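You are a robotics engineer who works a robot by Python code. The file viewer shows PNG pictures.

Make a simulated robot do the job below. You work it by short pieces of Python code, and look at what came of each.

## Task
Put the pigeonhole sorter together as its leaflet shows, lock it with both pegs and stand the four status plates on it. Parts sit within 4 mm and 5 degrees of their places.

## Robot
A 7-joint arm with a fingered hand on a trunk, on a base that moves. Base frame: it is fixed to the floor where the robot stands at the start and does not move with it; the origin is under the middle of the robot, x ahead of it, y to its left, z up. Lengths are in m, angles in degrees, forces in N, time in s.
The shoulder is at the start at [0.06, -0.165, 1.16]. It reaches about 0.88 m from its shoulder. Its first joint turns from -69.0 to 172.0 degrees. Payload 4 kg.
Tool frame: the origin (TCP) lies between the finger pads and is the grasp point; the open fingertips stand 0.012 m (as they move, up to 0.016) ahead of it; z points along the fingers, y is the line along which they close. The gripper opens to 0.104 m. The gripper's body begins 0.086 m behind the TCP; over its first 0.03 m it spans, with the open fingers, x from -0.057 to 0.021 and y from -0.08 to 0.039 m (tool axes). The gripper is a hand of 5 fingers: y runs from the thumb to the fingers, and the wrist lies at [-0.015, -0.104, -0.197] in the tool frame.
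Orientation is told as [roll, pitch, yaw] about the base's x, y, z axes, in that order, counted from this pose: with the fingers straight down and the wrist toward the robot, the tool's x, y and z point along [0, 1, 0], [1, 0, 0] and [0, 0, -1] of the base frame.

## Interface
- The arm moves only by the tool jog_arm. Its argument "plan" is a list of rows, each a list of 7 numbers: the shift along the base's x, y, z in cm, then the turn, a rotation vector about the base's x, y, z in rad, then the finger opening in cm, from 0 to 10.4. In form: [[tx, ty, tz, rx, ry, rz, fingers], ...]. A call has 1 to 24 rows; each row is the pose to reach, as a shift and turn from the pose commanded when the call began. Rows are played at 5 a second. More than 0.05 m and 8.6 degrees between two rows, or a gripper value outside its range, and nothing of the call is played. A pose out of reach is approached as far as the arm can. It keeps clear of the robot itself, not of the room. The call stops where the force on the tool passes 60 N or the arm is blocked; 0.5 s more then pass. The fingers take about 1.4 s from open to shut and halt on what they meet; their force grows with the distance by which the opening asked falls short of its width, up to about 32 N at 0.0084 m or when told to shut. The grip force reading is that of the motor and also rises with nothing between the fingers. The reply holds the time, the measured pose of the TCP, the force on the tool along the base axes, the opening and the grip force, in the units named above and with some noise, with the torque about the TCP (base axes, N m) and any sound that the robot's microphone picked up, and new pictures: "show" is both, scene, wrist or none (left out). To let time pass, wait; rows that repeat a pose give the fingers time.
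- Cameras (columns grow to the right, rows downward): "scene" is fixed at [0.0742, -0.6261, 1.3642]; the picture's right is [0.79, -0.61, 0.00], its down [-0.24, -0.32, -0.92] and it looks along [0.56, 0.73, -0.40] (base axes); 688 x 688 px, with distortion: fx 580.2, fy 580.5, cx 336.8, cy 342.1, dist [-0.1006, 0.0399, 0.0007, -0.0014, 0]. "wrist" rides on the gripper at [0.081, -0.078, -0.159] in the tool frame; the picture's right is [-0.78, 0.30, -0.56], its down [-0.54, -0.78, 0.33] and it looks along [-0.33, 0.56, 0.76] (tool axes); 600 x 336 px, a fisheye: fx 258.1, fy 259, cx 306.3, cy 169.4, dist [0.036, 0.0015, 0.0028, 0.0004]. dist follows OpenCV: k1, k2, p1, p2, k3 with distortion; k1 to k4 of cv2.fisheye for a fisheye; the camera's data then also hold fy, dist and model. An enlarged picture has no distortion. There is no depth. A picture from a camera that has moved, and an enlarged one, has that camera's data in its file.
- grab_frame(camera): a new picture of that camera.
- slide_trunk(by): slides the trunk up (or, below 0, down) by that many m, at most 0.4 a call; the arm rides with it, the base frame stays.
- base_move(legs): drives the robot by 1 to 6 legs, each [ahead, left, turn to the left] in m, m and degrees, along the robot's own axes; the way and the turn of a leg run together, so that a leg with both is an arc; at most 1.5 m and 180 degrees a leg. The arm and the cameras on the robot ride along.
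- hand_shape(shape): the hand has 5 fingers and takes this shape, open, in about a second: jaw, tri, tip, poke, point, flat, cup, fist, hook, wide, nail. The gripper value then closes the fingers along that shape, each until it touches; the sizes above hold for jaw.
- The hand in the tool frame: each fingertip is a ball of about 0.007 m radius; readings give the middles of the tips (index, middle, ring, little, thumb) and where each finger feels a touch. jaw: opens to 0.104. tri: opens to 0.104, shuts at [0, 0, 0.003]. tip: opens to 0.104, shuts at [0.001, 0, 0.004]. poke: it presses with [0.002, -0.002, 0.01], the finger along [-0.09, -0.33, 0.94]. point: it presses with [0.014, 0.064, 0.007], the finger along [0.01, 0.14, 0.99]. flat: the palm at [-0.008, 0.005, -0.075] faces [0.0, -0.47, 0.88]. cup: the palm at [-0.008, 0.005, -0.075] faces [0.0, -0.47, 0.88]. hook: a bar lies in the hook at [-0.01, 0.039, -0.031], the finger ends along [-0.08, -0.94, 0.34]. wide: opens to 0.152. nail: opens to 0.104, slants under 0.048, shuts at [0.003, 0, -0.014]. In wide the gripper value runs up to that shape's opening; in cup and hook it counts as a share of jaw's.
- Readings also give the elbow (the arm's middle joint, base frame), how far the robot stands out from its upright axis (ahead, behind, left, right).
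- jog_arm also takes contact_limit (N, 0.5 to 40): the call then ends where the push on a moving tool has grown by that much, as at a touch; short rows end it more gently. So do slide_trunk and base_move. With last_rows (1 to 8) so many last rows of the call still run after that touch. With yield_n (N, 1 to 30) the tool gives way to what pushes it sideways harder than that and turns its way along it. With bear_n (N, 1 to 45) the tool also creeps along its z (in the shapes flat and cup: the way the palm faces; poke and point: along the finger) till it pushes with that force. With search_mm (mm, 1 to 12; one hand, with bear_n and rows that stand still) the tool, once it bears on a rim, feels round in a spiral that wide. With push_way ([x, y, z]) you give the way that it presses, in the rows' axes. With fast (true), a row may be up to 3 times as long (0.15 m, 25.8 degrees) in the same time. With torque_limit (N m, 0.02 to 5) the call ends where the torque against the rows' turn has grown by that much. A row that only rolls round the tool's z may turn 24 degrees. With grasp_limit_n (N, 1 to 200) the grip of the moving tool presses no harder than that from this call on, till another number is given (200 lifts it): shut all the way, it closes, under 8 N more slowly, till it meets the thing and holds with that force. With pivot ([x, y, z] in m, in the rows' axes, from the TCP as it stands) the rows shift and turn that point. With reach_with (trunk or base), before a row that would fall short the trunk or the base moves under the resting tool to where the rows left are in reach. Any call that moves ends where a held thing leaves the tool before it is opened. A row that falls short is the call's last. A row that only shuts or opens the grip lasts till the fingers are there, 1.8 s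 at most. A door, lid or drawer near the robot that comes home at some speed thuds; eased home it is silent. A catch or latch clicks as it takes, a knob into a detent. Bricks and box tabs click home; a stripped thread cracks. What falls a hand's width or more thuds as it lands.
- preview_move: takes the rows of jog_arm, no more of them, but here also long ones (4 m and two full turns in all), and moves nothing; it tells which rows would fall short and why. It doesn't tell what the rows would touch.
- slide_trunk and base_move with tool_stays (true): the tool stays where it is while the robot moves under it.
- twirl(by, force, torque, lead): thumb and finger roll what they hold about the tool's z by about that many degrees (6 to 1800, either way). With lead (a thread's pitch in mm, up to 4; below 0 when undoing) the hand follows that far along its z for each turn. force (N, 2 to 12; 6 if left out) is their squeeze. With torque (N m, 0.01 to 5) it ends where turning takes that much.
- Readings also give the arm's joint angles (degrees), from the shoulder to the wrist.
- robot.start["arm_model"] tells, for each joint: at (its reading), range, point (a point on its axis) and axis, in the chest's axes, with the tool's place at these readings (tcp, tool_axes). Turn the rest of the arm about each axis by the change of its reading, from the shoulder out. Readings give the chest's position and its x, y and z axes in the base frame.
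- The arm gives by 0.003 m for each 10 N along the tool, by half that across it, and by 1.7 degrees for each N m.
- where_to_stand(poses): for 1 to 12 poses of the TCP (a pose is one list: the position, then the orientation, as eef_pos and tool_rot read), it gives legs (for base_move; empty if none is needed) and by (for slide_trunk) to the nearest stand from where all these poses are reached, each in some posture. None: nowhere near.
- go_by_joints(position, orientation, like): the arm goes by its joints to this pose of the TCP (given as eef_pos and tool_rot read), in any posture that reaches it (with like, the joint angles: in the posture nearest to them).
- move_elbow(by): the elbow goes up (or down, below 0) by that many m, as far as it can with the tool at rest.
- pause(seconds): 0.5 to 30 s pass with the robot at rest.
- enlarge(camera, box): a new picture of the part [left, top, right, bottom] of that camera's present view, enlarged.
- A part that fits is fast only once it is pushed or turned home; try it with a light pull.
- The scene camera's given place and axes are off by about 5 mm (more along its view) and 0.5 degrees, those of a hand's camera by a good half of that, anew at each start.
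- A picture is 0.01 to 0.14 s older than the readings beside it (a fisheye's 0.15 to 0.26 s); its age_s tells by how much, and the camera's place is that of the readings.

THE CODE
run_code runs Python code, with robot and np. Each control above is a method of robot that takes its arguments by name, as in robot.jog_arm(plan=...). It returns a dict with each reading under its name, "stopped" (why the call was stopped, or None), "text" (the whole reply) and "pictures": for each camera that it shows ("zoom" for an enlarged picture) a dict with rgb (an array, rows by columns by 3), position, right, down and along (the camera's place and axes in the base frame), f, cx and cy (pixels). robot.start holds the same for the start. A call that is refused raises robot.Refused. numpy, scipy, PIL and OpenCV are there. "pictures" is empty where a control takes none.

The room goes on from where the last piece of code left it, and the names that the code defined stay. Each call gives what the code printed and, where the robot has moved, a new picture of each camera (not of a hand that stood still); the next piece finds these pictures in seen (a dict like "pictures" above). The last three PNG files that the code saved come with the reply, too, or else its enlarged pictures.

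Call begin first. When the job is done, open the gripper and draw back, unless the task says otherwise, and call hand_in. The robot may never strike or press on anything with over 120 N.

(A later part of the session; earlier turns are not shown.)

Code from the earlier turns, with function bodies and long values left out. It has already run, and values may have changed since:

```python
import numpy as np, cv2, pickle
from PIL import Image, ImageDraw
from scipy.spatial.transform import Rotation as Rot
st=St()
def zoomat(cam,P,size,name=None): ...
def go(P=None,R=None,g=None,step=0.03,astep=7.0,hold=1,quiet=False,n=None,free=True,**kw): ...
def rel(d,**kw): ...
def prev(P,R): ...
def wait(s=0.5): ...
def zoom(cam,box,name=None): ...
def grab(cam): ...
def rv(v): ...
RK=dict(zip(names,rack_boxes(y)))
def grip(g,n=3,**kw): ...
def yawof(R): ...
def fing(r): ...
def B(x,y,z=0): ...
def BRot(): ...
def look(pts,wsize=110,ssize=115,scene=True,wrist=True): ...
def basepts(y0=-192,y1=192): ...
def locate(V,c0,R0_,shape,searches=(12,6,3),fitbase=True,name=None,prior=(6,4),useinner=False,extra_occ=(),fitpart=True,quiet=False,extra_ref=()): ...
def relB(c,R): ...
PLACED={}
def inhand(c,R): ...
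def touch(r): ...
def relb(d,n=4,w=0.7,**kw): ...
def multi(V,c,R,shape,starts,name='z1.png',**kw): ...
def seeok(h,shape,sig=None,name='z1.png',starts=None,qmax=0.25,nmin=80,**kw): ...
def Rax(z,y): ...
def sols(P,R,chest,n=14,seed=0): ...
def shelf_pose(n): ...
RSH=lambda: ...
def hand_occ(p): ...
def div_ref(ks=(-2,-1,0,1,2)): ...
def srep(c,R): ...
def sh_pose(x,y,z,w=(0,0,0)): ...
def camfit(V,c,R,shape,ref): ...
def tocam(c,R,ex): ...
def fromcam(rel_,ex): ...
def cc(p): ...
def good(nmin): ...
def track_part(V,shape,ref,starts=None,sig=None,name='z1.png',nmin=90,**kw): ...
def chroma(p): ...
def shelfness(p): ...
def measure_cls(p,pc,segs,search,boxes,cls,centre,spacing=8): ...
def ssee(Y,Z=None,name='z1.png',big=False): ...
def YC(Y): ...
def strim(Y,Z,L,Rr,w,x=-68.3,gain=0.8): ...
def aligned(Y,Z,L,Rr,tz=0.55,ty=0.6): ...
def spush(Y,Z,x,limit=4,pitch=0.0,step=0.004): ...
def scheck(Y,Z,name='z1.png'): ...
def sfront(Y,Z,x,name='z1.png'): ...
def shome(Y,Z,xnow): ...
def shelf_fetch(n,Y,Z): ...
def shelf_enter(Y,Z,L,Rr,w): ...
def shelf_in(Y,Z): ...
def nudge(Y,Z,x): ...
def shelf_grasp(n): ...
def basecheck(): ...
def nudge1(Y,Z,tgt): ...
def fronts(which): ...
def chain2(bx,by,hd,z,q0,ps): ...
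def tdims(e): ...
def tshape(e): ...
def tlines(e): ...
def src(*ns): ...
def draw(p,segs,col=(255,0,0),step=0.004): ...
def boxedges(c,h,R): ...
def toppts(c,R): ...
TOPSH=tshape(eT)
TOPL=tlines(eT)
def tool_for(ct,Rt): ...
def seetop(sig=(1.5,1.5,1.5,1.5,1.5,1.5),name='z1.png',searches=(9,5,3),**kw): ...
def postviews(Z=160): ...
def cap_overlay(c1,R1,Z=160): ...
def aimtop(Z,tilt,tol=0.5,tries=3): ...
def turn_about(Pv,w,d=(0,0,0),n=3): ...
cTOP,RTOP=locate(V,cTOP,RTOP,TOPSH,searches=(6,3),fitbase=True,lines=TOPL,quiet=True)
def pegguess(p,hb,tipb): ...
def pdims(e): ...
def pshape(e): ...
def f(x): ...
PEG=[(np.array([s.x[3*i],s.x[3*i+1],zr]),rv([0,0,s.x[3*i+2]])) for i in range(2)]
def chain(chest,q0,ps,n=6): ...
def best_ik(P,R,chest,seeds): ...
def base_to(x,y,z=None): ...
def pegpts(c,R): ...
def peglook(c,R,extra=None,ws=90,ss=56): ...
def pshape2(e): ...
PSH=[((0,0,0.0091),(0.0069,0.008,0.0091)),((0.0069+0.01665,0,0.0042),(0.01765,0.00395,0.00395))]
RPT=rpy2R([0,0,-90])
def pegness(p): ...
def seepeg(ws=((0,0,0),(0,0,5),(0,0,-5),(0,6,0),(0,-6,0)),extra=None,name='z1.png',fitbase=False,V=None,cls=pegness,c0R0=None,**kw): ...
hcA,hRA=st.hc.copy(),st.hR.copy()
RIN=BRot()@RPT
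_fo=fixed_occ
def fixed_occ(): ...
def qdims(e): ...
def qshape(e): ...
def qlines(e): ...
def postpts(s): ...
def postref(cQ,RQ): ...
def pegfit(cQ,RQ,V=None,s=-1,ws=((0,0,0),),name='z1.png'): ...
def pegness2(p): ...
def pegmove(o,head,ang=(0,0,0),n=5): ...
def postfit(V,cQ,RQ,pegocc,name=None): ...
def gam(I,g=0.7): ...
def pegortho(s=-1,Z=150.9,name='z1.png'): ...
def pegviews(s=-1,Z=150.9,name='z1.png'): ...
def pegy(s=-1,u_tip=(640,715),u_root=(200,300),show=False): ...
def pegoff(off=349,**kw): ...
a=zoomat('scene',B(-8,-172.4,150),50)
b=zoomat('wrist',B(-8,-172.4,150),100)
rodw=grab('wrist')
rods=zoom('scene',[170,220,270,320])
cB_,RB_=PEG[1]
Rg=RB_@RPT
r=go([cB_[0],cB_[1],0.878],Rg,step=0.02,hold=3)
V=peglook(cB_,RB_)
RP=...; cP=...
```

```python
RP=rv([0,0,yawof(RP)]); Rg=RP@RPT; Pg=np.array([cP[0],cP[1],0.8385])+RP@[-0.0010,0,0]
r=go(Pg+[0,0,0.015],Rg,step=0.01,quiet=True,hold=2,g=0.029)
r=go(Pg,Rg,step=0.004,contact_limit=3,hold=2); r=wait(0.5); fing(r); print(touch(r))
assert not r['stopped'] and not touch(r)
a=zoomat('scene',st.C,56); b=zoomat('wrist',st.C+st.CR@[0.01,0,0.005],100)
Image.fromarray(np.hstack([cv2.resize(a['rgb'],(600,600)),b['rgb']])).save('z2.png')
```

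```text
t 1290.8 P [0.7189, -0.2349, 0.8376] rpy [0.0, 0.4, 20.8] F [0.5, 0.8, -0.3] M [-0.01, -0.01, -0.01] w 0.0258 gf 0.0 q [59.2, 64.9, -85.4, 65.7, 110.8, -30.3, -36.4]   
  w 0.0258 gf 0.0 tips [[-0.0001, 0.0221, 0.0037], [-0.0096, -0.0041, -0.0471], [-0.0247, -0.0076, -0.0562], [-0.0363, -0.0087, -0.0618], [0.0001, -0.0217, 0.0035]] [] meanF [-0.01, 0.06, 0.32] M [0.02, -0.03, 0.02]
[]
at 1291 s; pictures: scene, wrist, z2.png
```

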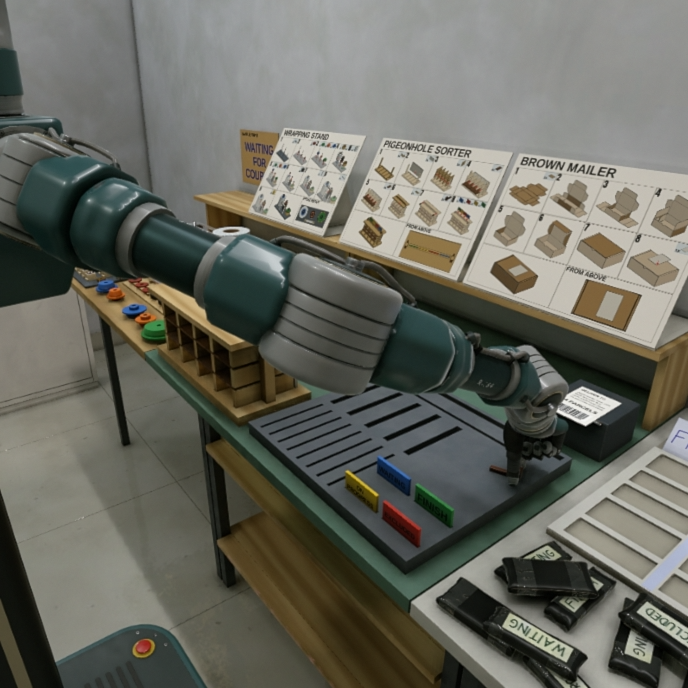

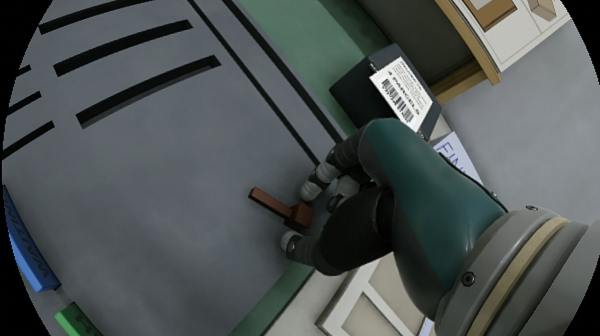

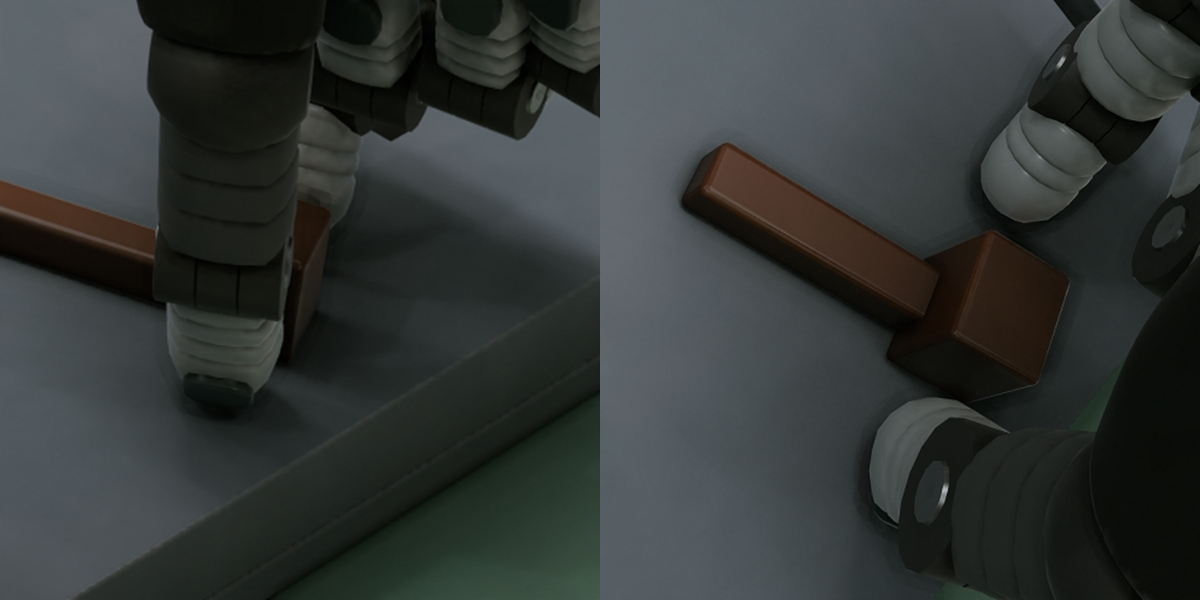

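```python
r=go(st.C+st.CR@[-0.0032,0,-0.0005],st.CR,n=3,free=False,quiet=True,hold=2); r=wait(0.5)
b0=zoomat('wrist',st.C+st.CR@[0.01,0,0.005],100)
grip(0.021,n=2); r=grip(0.0,n=5,grasp_limit_n=7); r=wait(0.7); fing(r); print(touch(r))
st.hc,st.hR=hcA+[0.002,0,0],hRA.copy()
r=rel([0,0,0.008],step=0.002,quiet=True,free=False); r=wait(0.7); fing(r); print(touch(r))
c1,R1=seepeg(); Image.fromarray(b0['rgb']).save('z2.png')
```

```text
w 0.0116 gf 7.5 tips [[0.0007, 0.0124, 0.0044], [-0.0088, -0.0018, -0.0601], [-0.025, -0.0043, -0.066], [-0.0365, -0.0048, -0.0695], [-0.0003, -0.0145, 0.0029]] [] meanF [-0.1, 0.14, -0.23] M [0.03, 0.01, 0.01]
['touch: [[0.0005, 0.0081, 0.0047], -, -, -, [0.0, -0.008, 0.0027]]']
  w 0.0116 gf 7.1 tips [[0.0007, 0.0124, 0.0044], [-0.0088, -0.0018, -0.0601], [-0.025, -0.0043, -0.066], [-0.0365, -0.0048, -0.0695], [-0.0003, -0.0145, 0.0029]] [] meanF [0.08, 0.12, 0.02] M [-0.01, 0.0, 0.06]
['touch: [[0.0002, 0.0085, 0.0041], -, -, -, [0.0006, -0.0083, 0.0034]]']
  q (0.17, 189, 142) in tool [ 2.2 -0.4 13.2] [1.  0.8 2.3]
at 1299 s; pictures: scene, wrist, z1.png, z2.png
```

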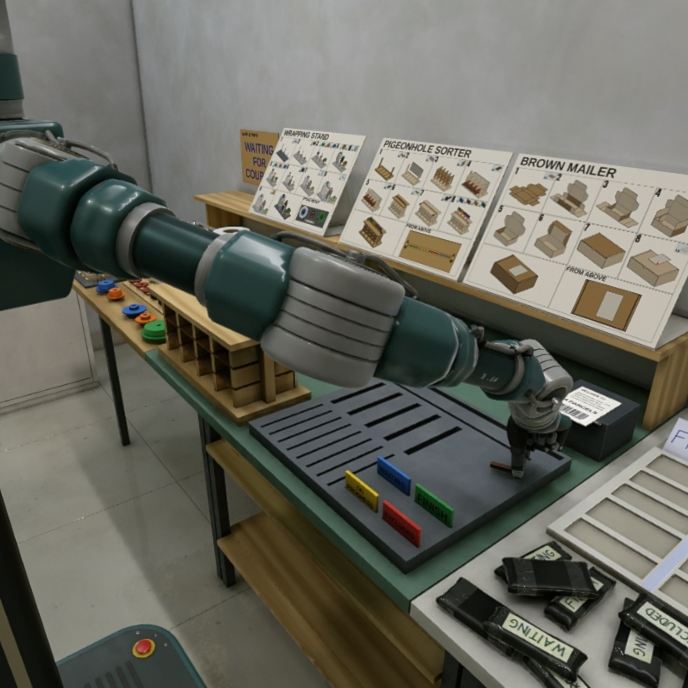

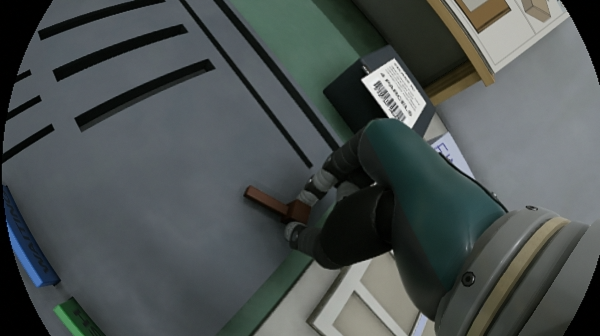

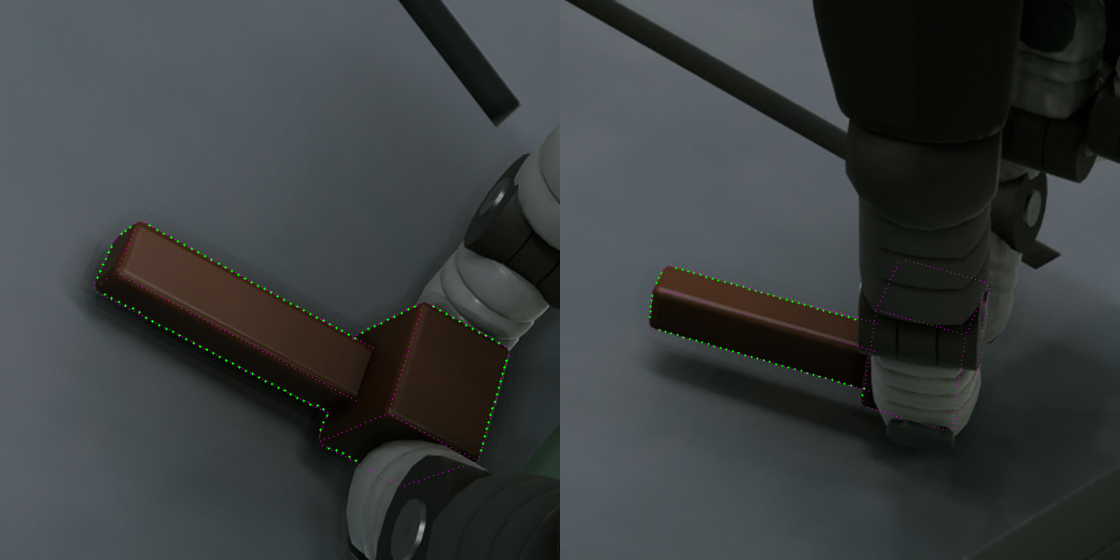

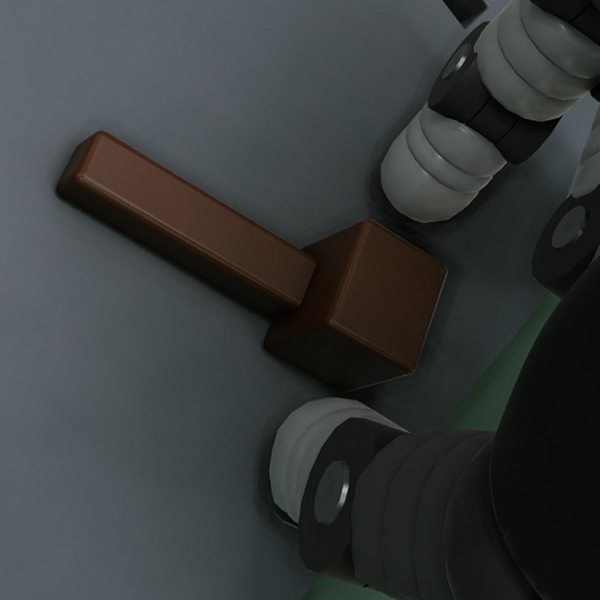

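```python
inhand(c1,R1)
r=rel([0,0,0.06],step=0.015,quiet=True,hold=0)
r=go([0.59,-0.12,1.07],[0,0,0],hold=2,quiet=True); print(touch(r))
r=base_to(0.06,0.93,1.30); fing(r); print(touch(r), r['robot x, y, heading'])
assert not r['stopped'] and abs(st.chest[1]-0.93)<0.04
t=prev(B(-70,172.4,215),RIN); print(t); assert t.startswith('every')
r=go(B(-70,172.4,215),RIN,quiet=True,hold=1,astep=6)
Pn,Rn=tool_for(B(-67,172.4,148),BRot())
r=go(Pn,Rn,step=0.012,hold=3); r=wait(0.5); fing(r); print(r['elbow'])
a=zoomat('scene',B(-35,172.4,150),56); b=zoomat('wrist',B(-35,172.4,148),130)
Image.fromarray(np.hstack([gam(cv2.resize(a['rgb'],(700,700))),gam(cv2.resize(b['rgb'],(700,700)))])).save('z1.png')
```

```text
['touch: [[0.001, 0.0084, 0.0037], -, -, -, [0.0015, -0.0072, 0.0029]]']
  chest [0.0618 0.9306 1.3004] P [0.507  0.6144 1.1091] [-0.2 -0.2 -0.7] None
  w 0.0116 gf 7.2 tips [[0.0007, 0.0124, 0.0044], [-0.0088, -0.0018, -0.0601], [-0.025, -0.0043, -0.066], [-0.0365, -0.0048, -0.0695], [-0.0003, -0.0145, 0.0029]] [] meanF [-0.05, -0.01, -0.23] M [0.05, -0.02, 0.01]
['touch: [[0.0006, 0.0079, 0.004], -, -, -, [-0.0002, -0.008, 0.003]]'] [0.06, 0.9377, -0.5]
every row is in reach
t 1314.0 P [0.4873, 0.5399, 0.9849] rpy [1.0, -0.9, -92.6] F [0.9, 0.2, 0.0] M [0.03, -0.02, 0.01] w 0.0115 gf 6.8 q [68.9, 71.9, -87.0, 114.2, 49.8, -104.3, 135.8]   
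  w 0.0115 gf 7.3 tips [[0.0007, 0.0124, 0.0044], [-0.0088, -0.0018, -0.0601], [-0.025, -0.0043, -0.066], [-0.0365, -0.0048, -0.0695], [-0.0001, -0.0142, 0.003]] [] meanF [0.11, 0.1, -0.2] M [0.01, -0.01, 0.03]
[0.2342, 0.452, 1.2549]
at 1315 s; pictures: scene, wrist, z1.png
```

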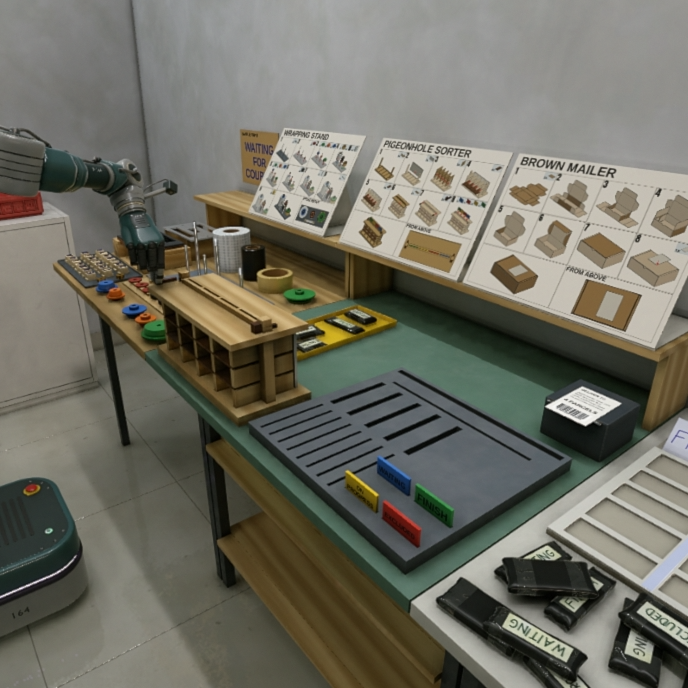

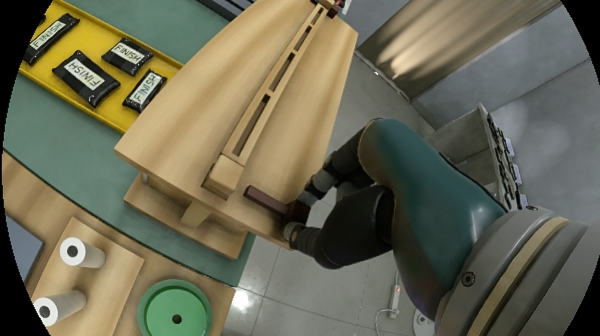

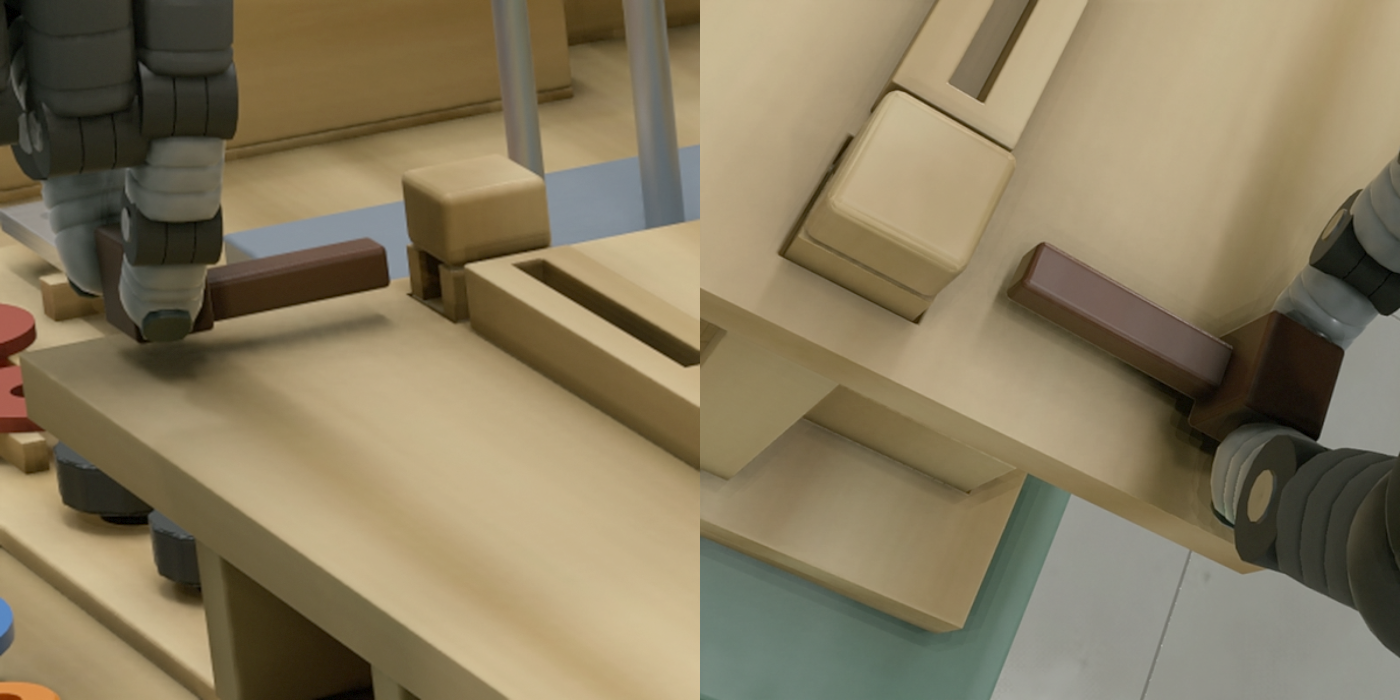

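```python
r=relb([6,0,-4.0],n=6,w=0.8); print(r['mean force']); pegviews(s=1)
```

```text
[-0.13, 0.05, -0.11]
at 1317 s; pictures: scene, wrist, z1.png
```

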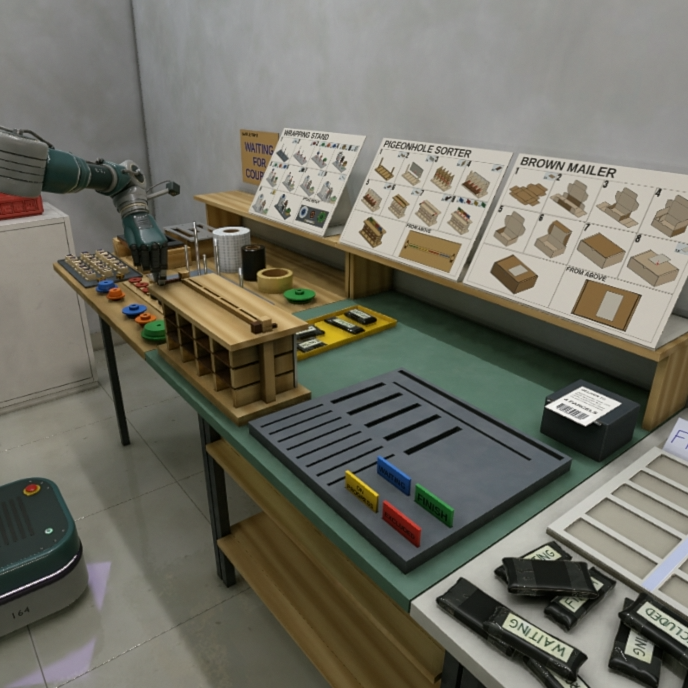

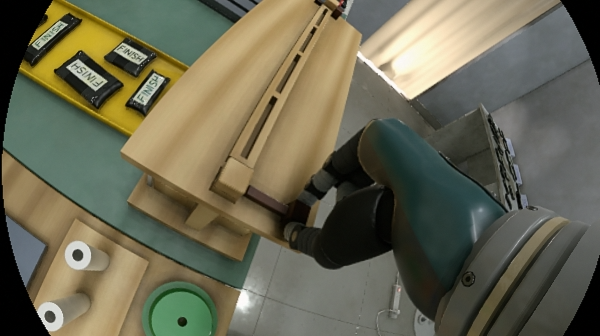

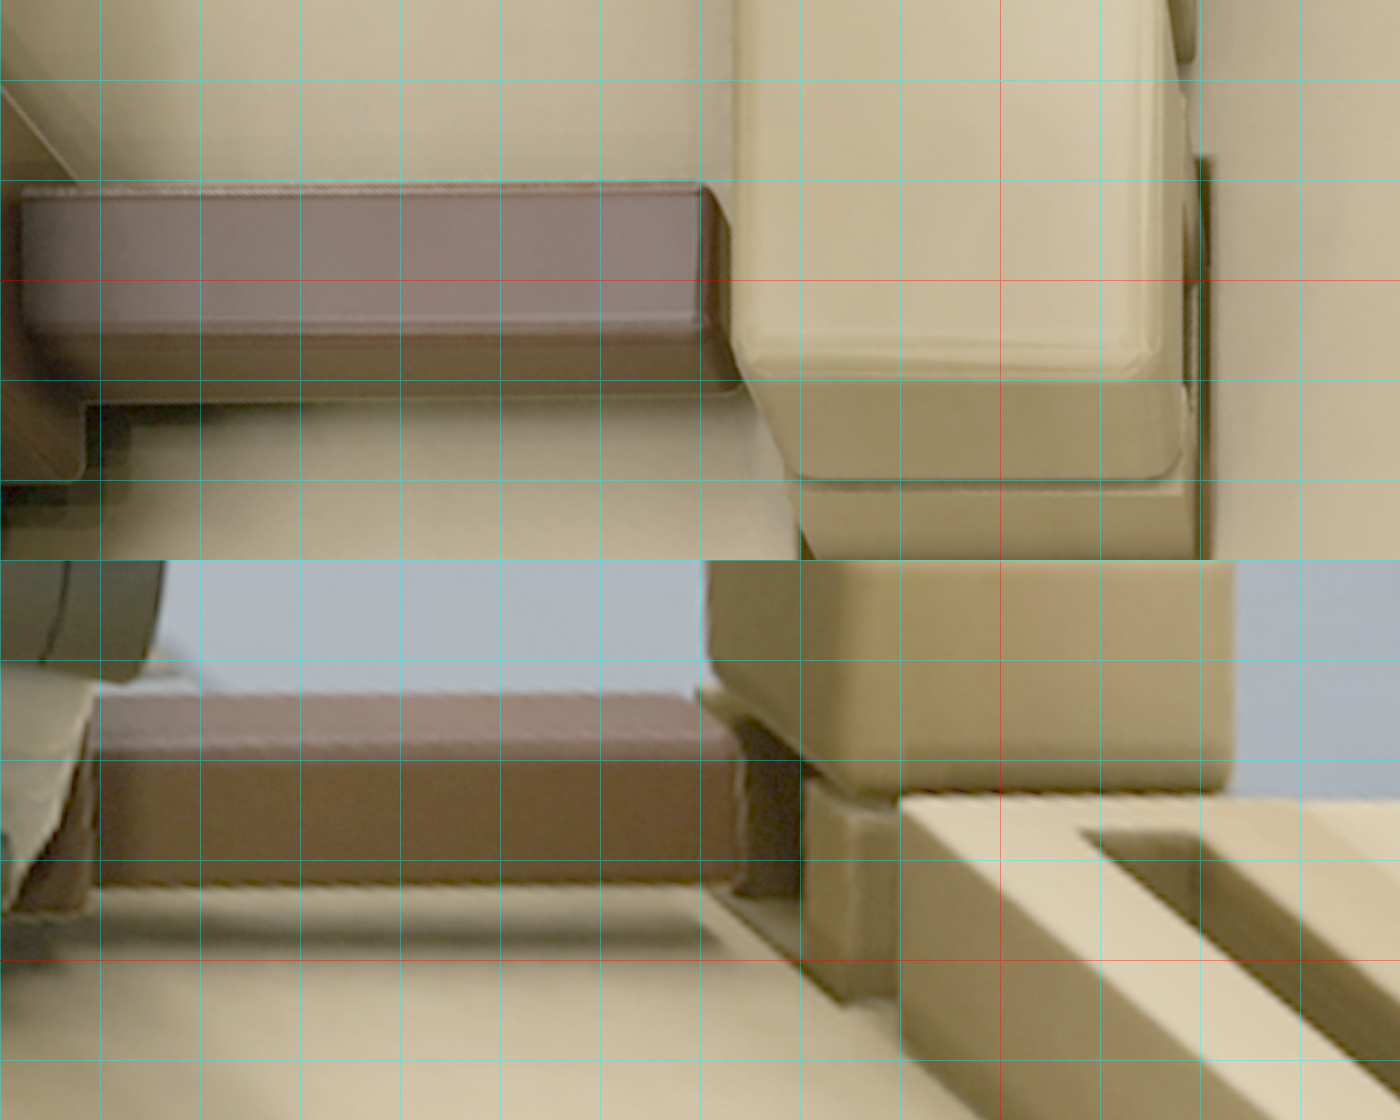

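```python
def pegoffL(**kw):
    ft,fr,g=pegy(s=1,u_tip=(610,680),u_root=(170,260)); vc=425+int(np.argmin(g[425:530])); y=(ft-(vc-258))/20; yaw=np.degrees((ft-fr)/430); print('   y tip',round(y,2),'yaw',round(yaw,2),'cap',vc,ft); return y,yaw
pegoffL()
r=turn_about(st.C.copy(),[0,0,0.3],d=(0.5,0.5,-3.1),n=5); r=wait(0.5); print(r['mean force']); pegoffL(); pegviews(s=1)
```

```text
y tip -1.95 yaw -1.73 cap 478 181
[-0.07, 0.4, 0.88]
   y tip 0.25 yaw -0.53 cap 464 211
at 1319 s; pictures: scene, wrist, z1.png
```

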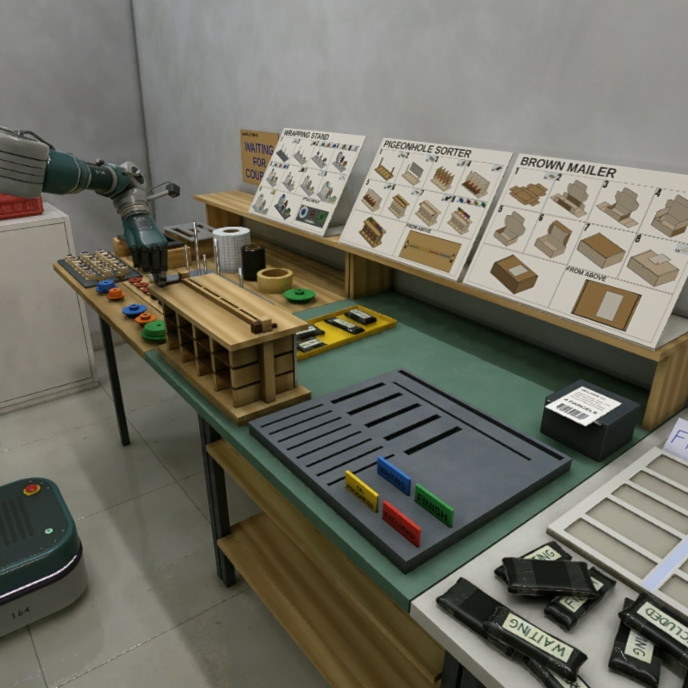

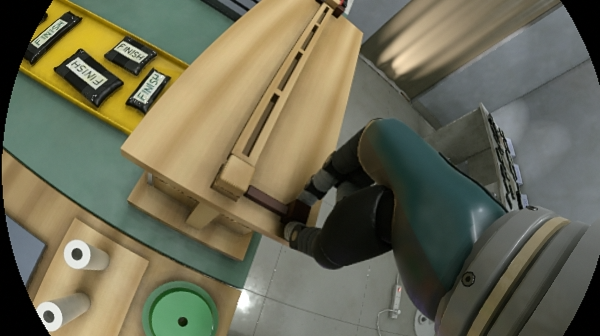

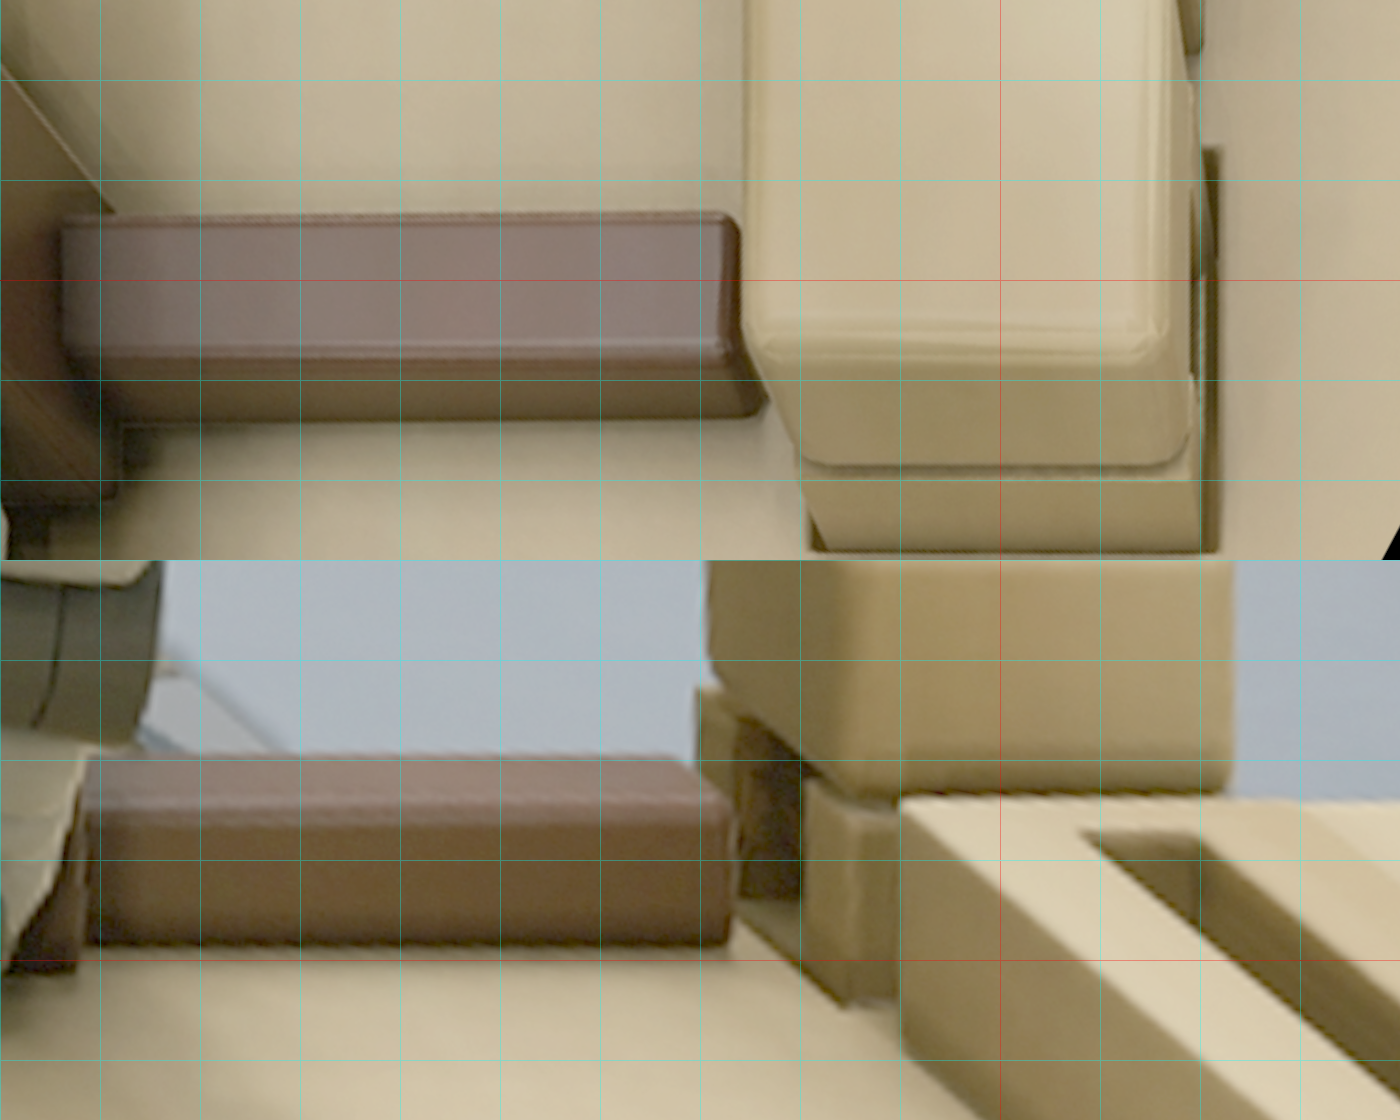

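```python
r=relb([2.0,-0.1,0.15],n=3,w=0.6); print(r['mean force']); y,yaw=pegoffL()
for i in range(4):
    if abs(y)<=0.35: break
    r=relb([0,-y*0.8,0],n=3,w=0.6); y,yaw=pegoffL()
if abs(y)<=0.35:
    r=relb([2.5,0,0],n=4,w=0.5); print(r['mean force'])
    if r['mean force'][0]>-0.9: r=relb([2.5,0,0],n=4,w=0.6); print(r['mean force'],touch(r))
pegviews(s=1)
```

```text
[-0.23, -0.23, 0.17]
   y tip -0.2 yaw -1.87 cap 476 214
[-0.4, -0.03, -0.07]
[0.49, 0.11, -0.13] ['touch: [[0.0004, 0.0068, 0.004], -, -, -, [-0.0006, -0.0092, 0.0025]]']
at 1324 s; pictures: scene, wrist, z1.png
```

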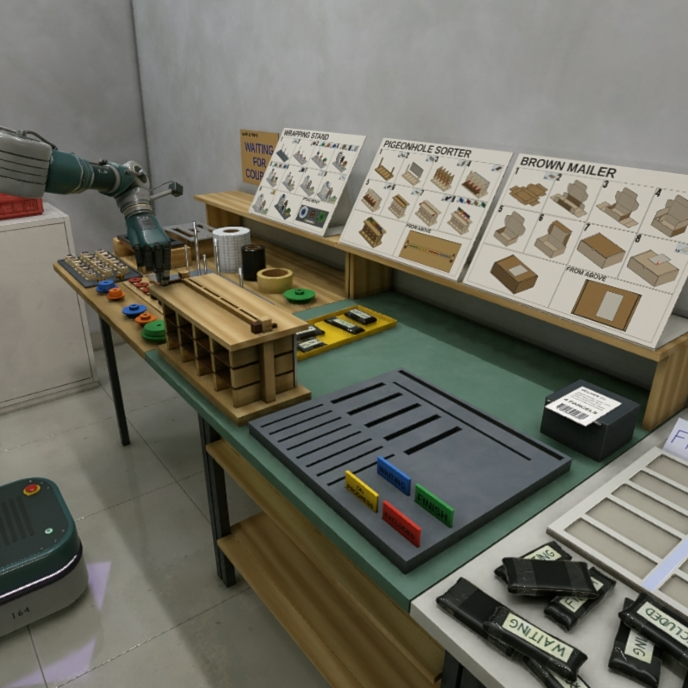

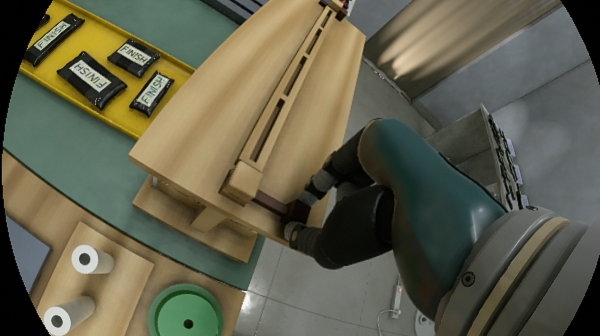

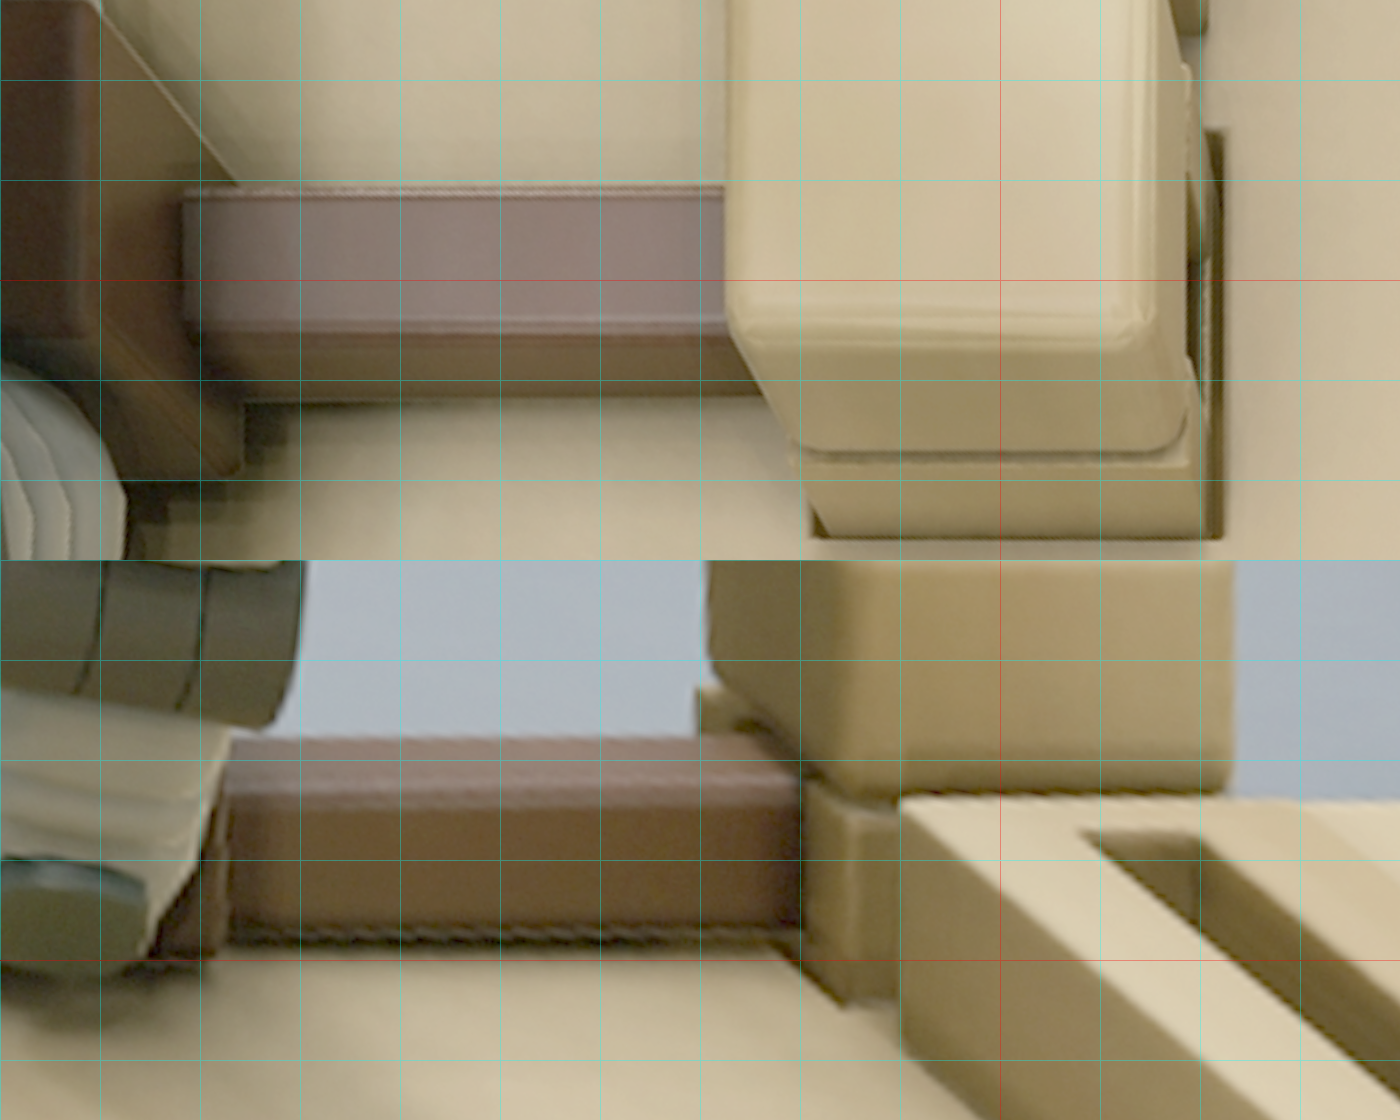

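```python
tot=0
for i,d in enumerate((5,5,5,5,5,2.5,1.5,1,1,0.8,0.8)):
    r=relb([d,0.1 if i==0 else 0,-0.4 if i==0 else 0],n=5 if d>2 else 3,w=0.5); tot+=d; print(tot,r['mean force'])
    if r['mean force'][0]<-1.4 or np.linalg.norm(r['mean force'])>2.5: break
print(touch(r))
a=zoomat('scene',B(-8,172.4,150),40); b=zoomat('wrist',B(-8,172.4,150),100)
Image.fromarray(np.hstack([gam(cv2.resize(a['rgb'],(650,650))),gam(cv2.resize(b['rgb'],(650,650)))])).save('z1.png')
```

```text
5 [-0.18, 0.12, -0.09]
10 [-0.22, -0.16, 0.27]
15 [0.03, 0.47, 0.33]
20 [0.07, 0.15, 0.02]
25 [-0.32, 0.57, 0.77]
27.5 [0.04, 0.9, -0.4]
29.0 [-1.16, 1.13, 1.07]
30.0 [-0.87, 0.96, 1.76]
31.0 [-2.29, -0.03, 0.26]
['touch: [[-0.0006, 0.0075, 0.0037], -, -, -, [0.0, -0.0086, 0.0035]]']
at 1339 s; pictures: scene, wrist, z1.png
```

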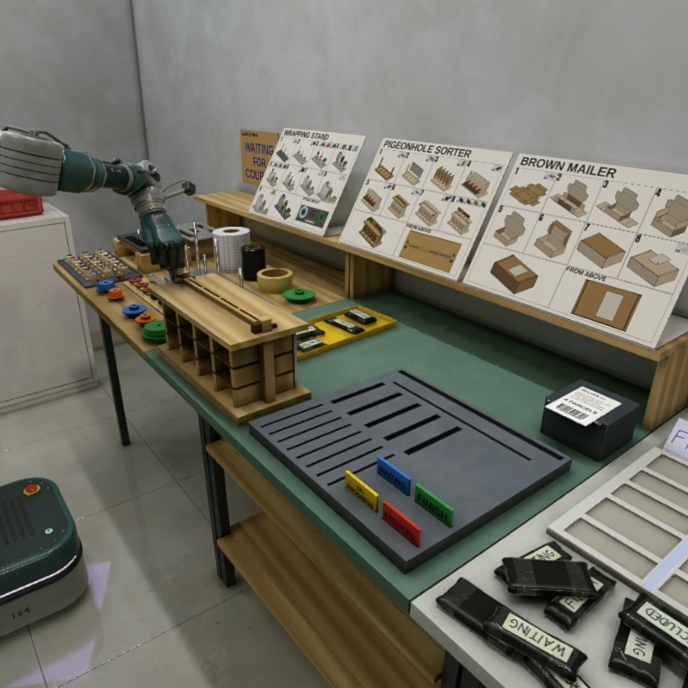

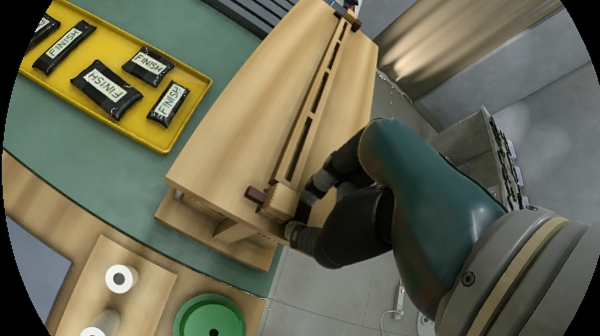

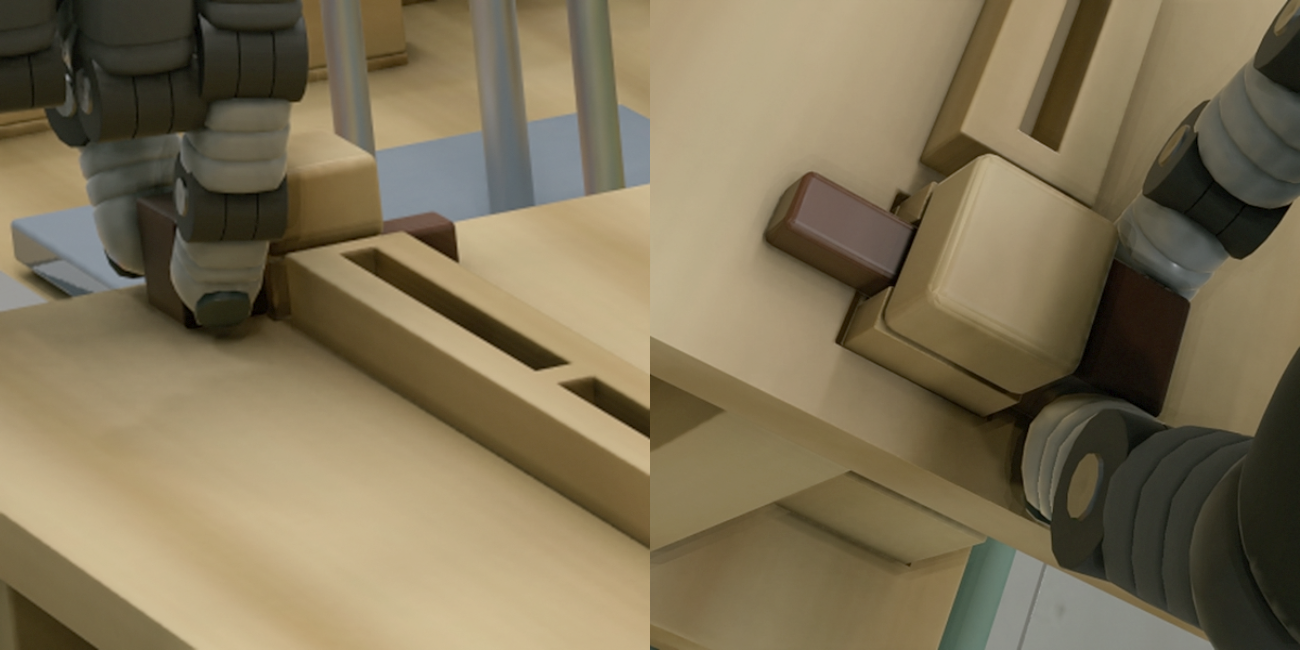

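```python
r=relb([-0.4,0,0],n=2,w=0)
r=grip(0.027,n=4); fing(r); print(touch(r))
r=relb([-1.0,0,1],n=2,w=0); r=relb([0,0,35],n=7,w=0.8); print(r['mean force'])
a=zoomat('scene',B(-8,172.4,150),36); b=zoomat('wrist',B(-8,172.4,150),100)
Image.fromarray(np.hstack([gam(cv2.resize(a['rgb'],(650,650))),gam(cv2.resize(b['rgb'],(650,650)))])).save('z1.png')
fixed_occ=_fo
PLACED.pop('top',None); PLACED.pop('rail',None)
locate.r=0.0004
V=look(np.r_[toppts(cTOP,RTOP),basepts()],wsize=90,ssize=100)
cTOP,RTOP=locate(V,cTOP,RTOP,TOPSH,searches=(9,5,3),fitbase=True,lines=TOPL); print(locate.q,relB(cTOP,RTOP))
```

```text
w 0.0245 gf 0.2 tips [[0.0006, 0.0202, 0.0048], [-0.0089, -0.004, -0.0477], [-0.0252, -0.0069, -0.0553], [-0.0359, -0.0081, -0.0619], [0.0, -0.022, 0.0032]] [] meanF [-0.67, 0.12, -0.01] M [-0.02, 0.0, 0.01]
[]
[-0.19, -0.24, -0.04]
  fit [('wrist', 367, 0.16, 93, 0.37), ('scene', 372, 0.12, 252, 0.12)] sd [0.09 0.07 0.09 0.02 0.04 0.02] cams [-0.38 -0.18  0.7  -0.03  0.06  0.05 -0.45 -0.33  0.09  0.01 -0.01  0.01]
(0.14, 739, 699) (array([ -3.84,  -0.51, 136.06]), array([ 0.03, -0.03,  0.06]))
at 1345 s; pictures: scene, wrist, z1.png
```

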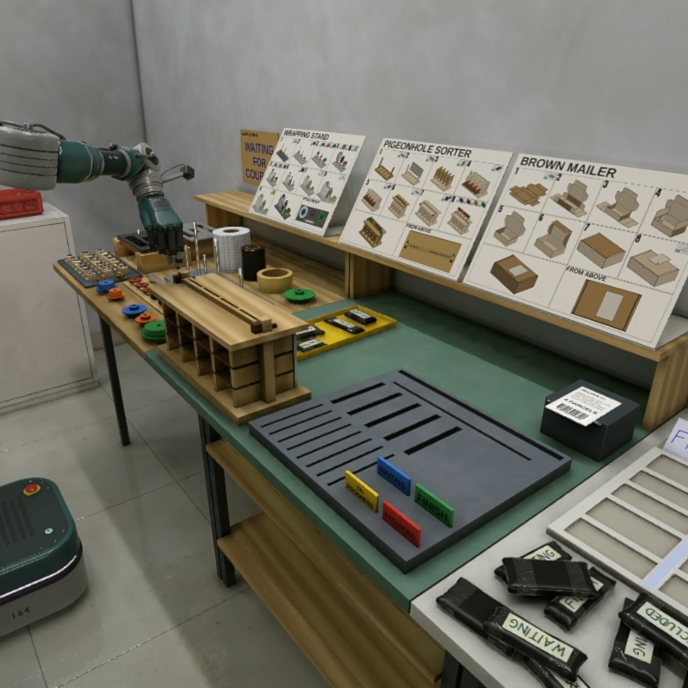

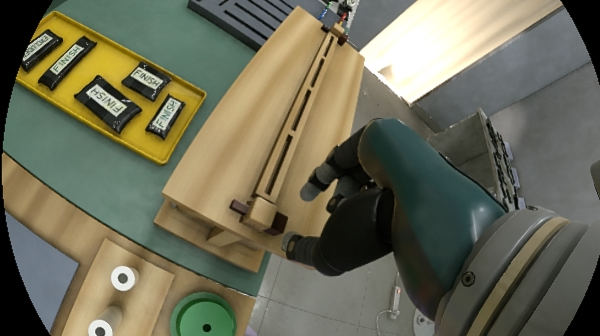

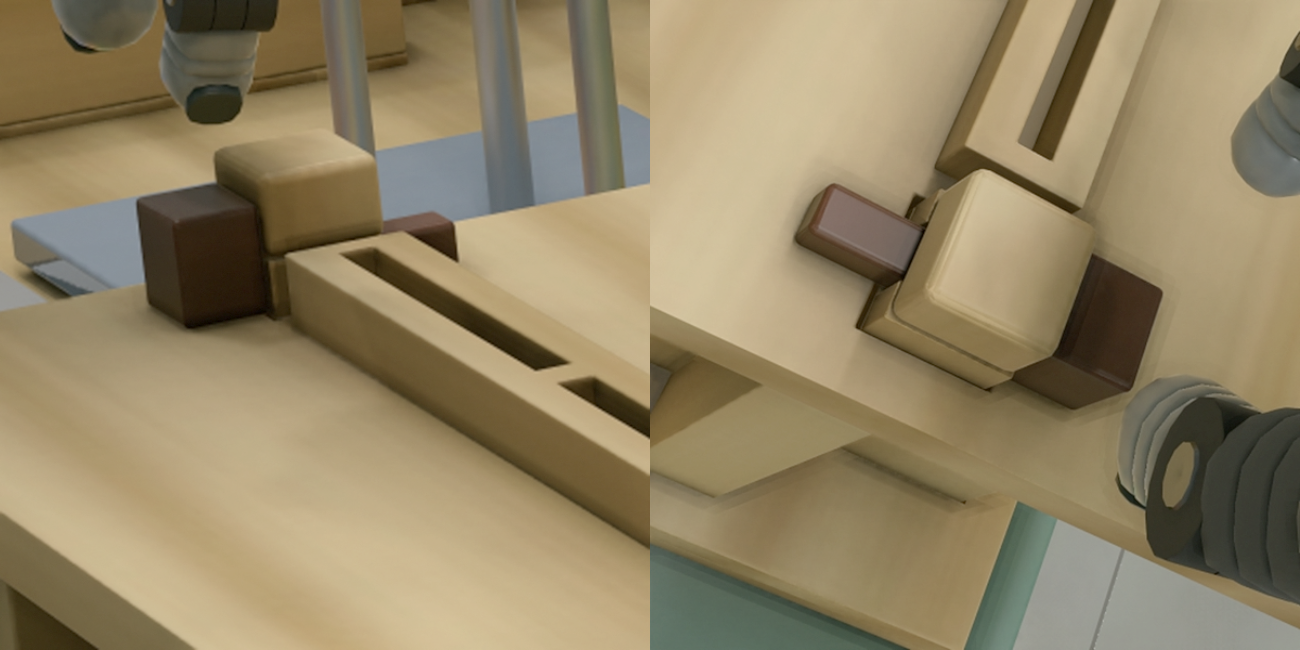

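```python
print({k:(np.round(v[0],4),v[1],round(yawof(v[2]),2)) for k,v in RK.items()})
ps=[((0.55,0.0,1.05),0),((0.504,-0.21,0.845),0),((0.565,-0.21,0.845),0),((0.55,0.0,1.06),0),((0.552,0.25,1.0),0),((0.552,0.484,1.0),0)]
for ch in([0.12,0.22,1.26],[0.04,0.25,1.26],[0.0,0.28,1.22],[0.02,0.32,1.26]):
    print(ch)
    for o_ in chain(np.array(ch),[81,86,-85,132,58,-64,54],ps): print('  ',o_)
```

```text
{'yel': (array([ 0.5055, -0.1277,  0.8348]), (np.float64(0.0029003783227801276), np.float64(0.03446173443026846), np.float64(0.015278550780408571)), np.float64(-1.41)), 'red': (array([ 0.5035, -0.2107,  0.8348]), (np.float64(0.0029003783227801276), np.float64(0.03446173443026846), np.float64(0.015278550780408571)), np.float64(-0.72)), 'blue': (array([ 0.5653, -0.1292,  0.8348]), (np.float64(0.0029003783227801276), np.float64(0.03446173443026846), np.float64(0.015278550780408571)), np.float64(-1.2)), 'green': (array([ 0.5635, -0.2124,  0.8348]), (np.float64(0.0029003783227801276), np.float64(0.03446173443026846), np.float64(0.015278550780408571)), np.float64(-1.16))}
[0.12, 0.22, 1.26]
   ([82, 80, -84, 138, 55, -71, 64], np.float64(0.0), 6, [0.26, -0.28, 1.25])
   ([63, 94, -107, 109, 34, -17, 56], np.float64(0.0), 35, [0.17, -0.29, 1.26])
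   ([66, 86, -104, 100, 48, -20, 45], np.float64(0.0), 42, [0.21, -0.28, 1.24])
   ([86, 80, -86, 138, 57, -72, 63], np.float64(0.0), 6, [0.26, -0.28, 1.26])
   ([79, 27, -92, 127, 41, -96, 98], np.float64(0.0), 16, [0.48, -0.08, 1.2])
   ([78, -13, -91, 89, 42, -99, 99], np.float64(0.0), 9, [0.5, 0.15, 1.19])
[0.04, 0.25, 1.26]
   ([83, 74, -84, 121, 59, -66, 53], np.float64(0.0), 23, [0.21, -0.24, 1.25])
   ([64, 84, -101, 93, 64, -18, 28], np.float64(0.0), 46, [0.14, -0.25, 1.23])
   ([67, 76, -100, 82, 76, -21, 18], np.float64(0.0), 47, [0.19, -0.24, 1.22])
   ([86, 74, -86, 121, 60, -67, 53], np.float64(0.0), 23, [0.21, -0.24, 1.25])
   ([80, 32, -90, 116, 43, -85, 86], np.float64(0.0), 28, [0.39, -0.08, 1.21])
   ([80, -7, -90, 82, 43, -90, 90], np.float64(0.0), 15, [0.43, 0.15, 1.2])
[0.0, 0.28, 1.22]
   ([87, 71, -82, 111, 67, -67, 43], np.float64(0.0), 33, [0.19, -0.2, 1.22])
   ([66, 82, -95, 85, 85, -25, 6], np.float64(0.0), 52, [0.12, -0.22, 1.19])
   ([68, 73, -93, 73, 91, -29, 0], np.float64(0.0), 54, [0.17, -0.2, 1.17])
   ([89, 71, -83, 110, 68, -68, 43], np.float64(0.0), 33, [0.19, -0.2, 1.22])
   ([85, 36, -88, 111, 50, -81, 77], np.float64(0.0), 33, [0.34, -0.07, 1.19])
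   ([85, -3, -89, 81, 48, -87, 85], np.float64(0.0), 20, [0.4, 0.15, 1.19])
[0.02, 0.32, 1.26]
   ([82, 78, -84, 112, 66, -59, 40], np.float64(0.0), 32, [0.17, -0.17, 1.25])
   ([59, 81, -94, 77, 105, -19, -15], np.float64(0.0), 53, [0.14, -0.18, 1.22])
   ([61, 72, -91, 64, 108, -24, -19], np.float64(0.0), 55, [0.19, -0.16, 1.2])
   ([83, 78, -82, 112, 67, -61, 39], np.float64(0.0), 32, [0.17, -0.17, 1.25])
   ([78, 43, -87, 116, 44, -79, 77], np.float64(0.0), 27, [0.33, -0.06, 1.21])
   ([79, 4, -88, 92, 42, -89, 87], np.float64(0.0), 25, [0.41, 0.15, 1.19])
at 1345 s; pictures: none, as the robot has not moved
```

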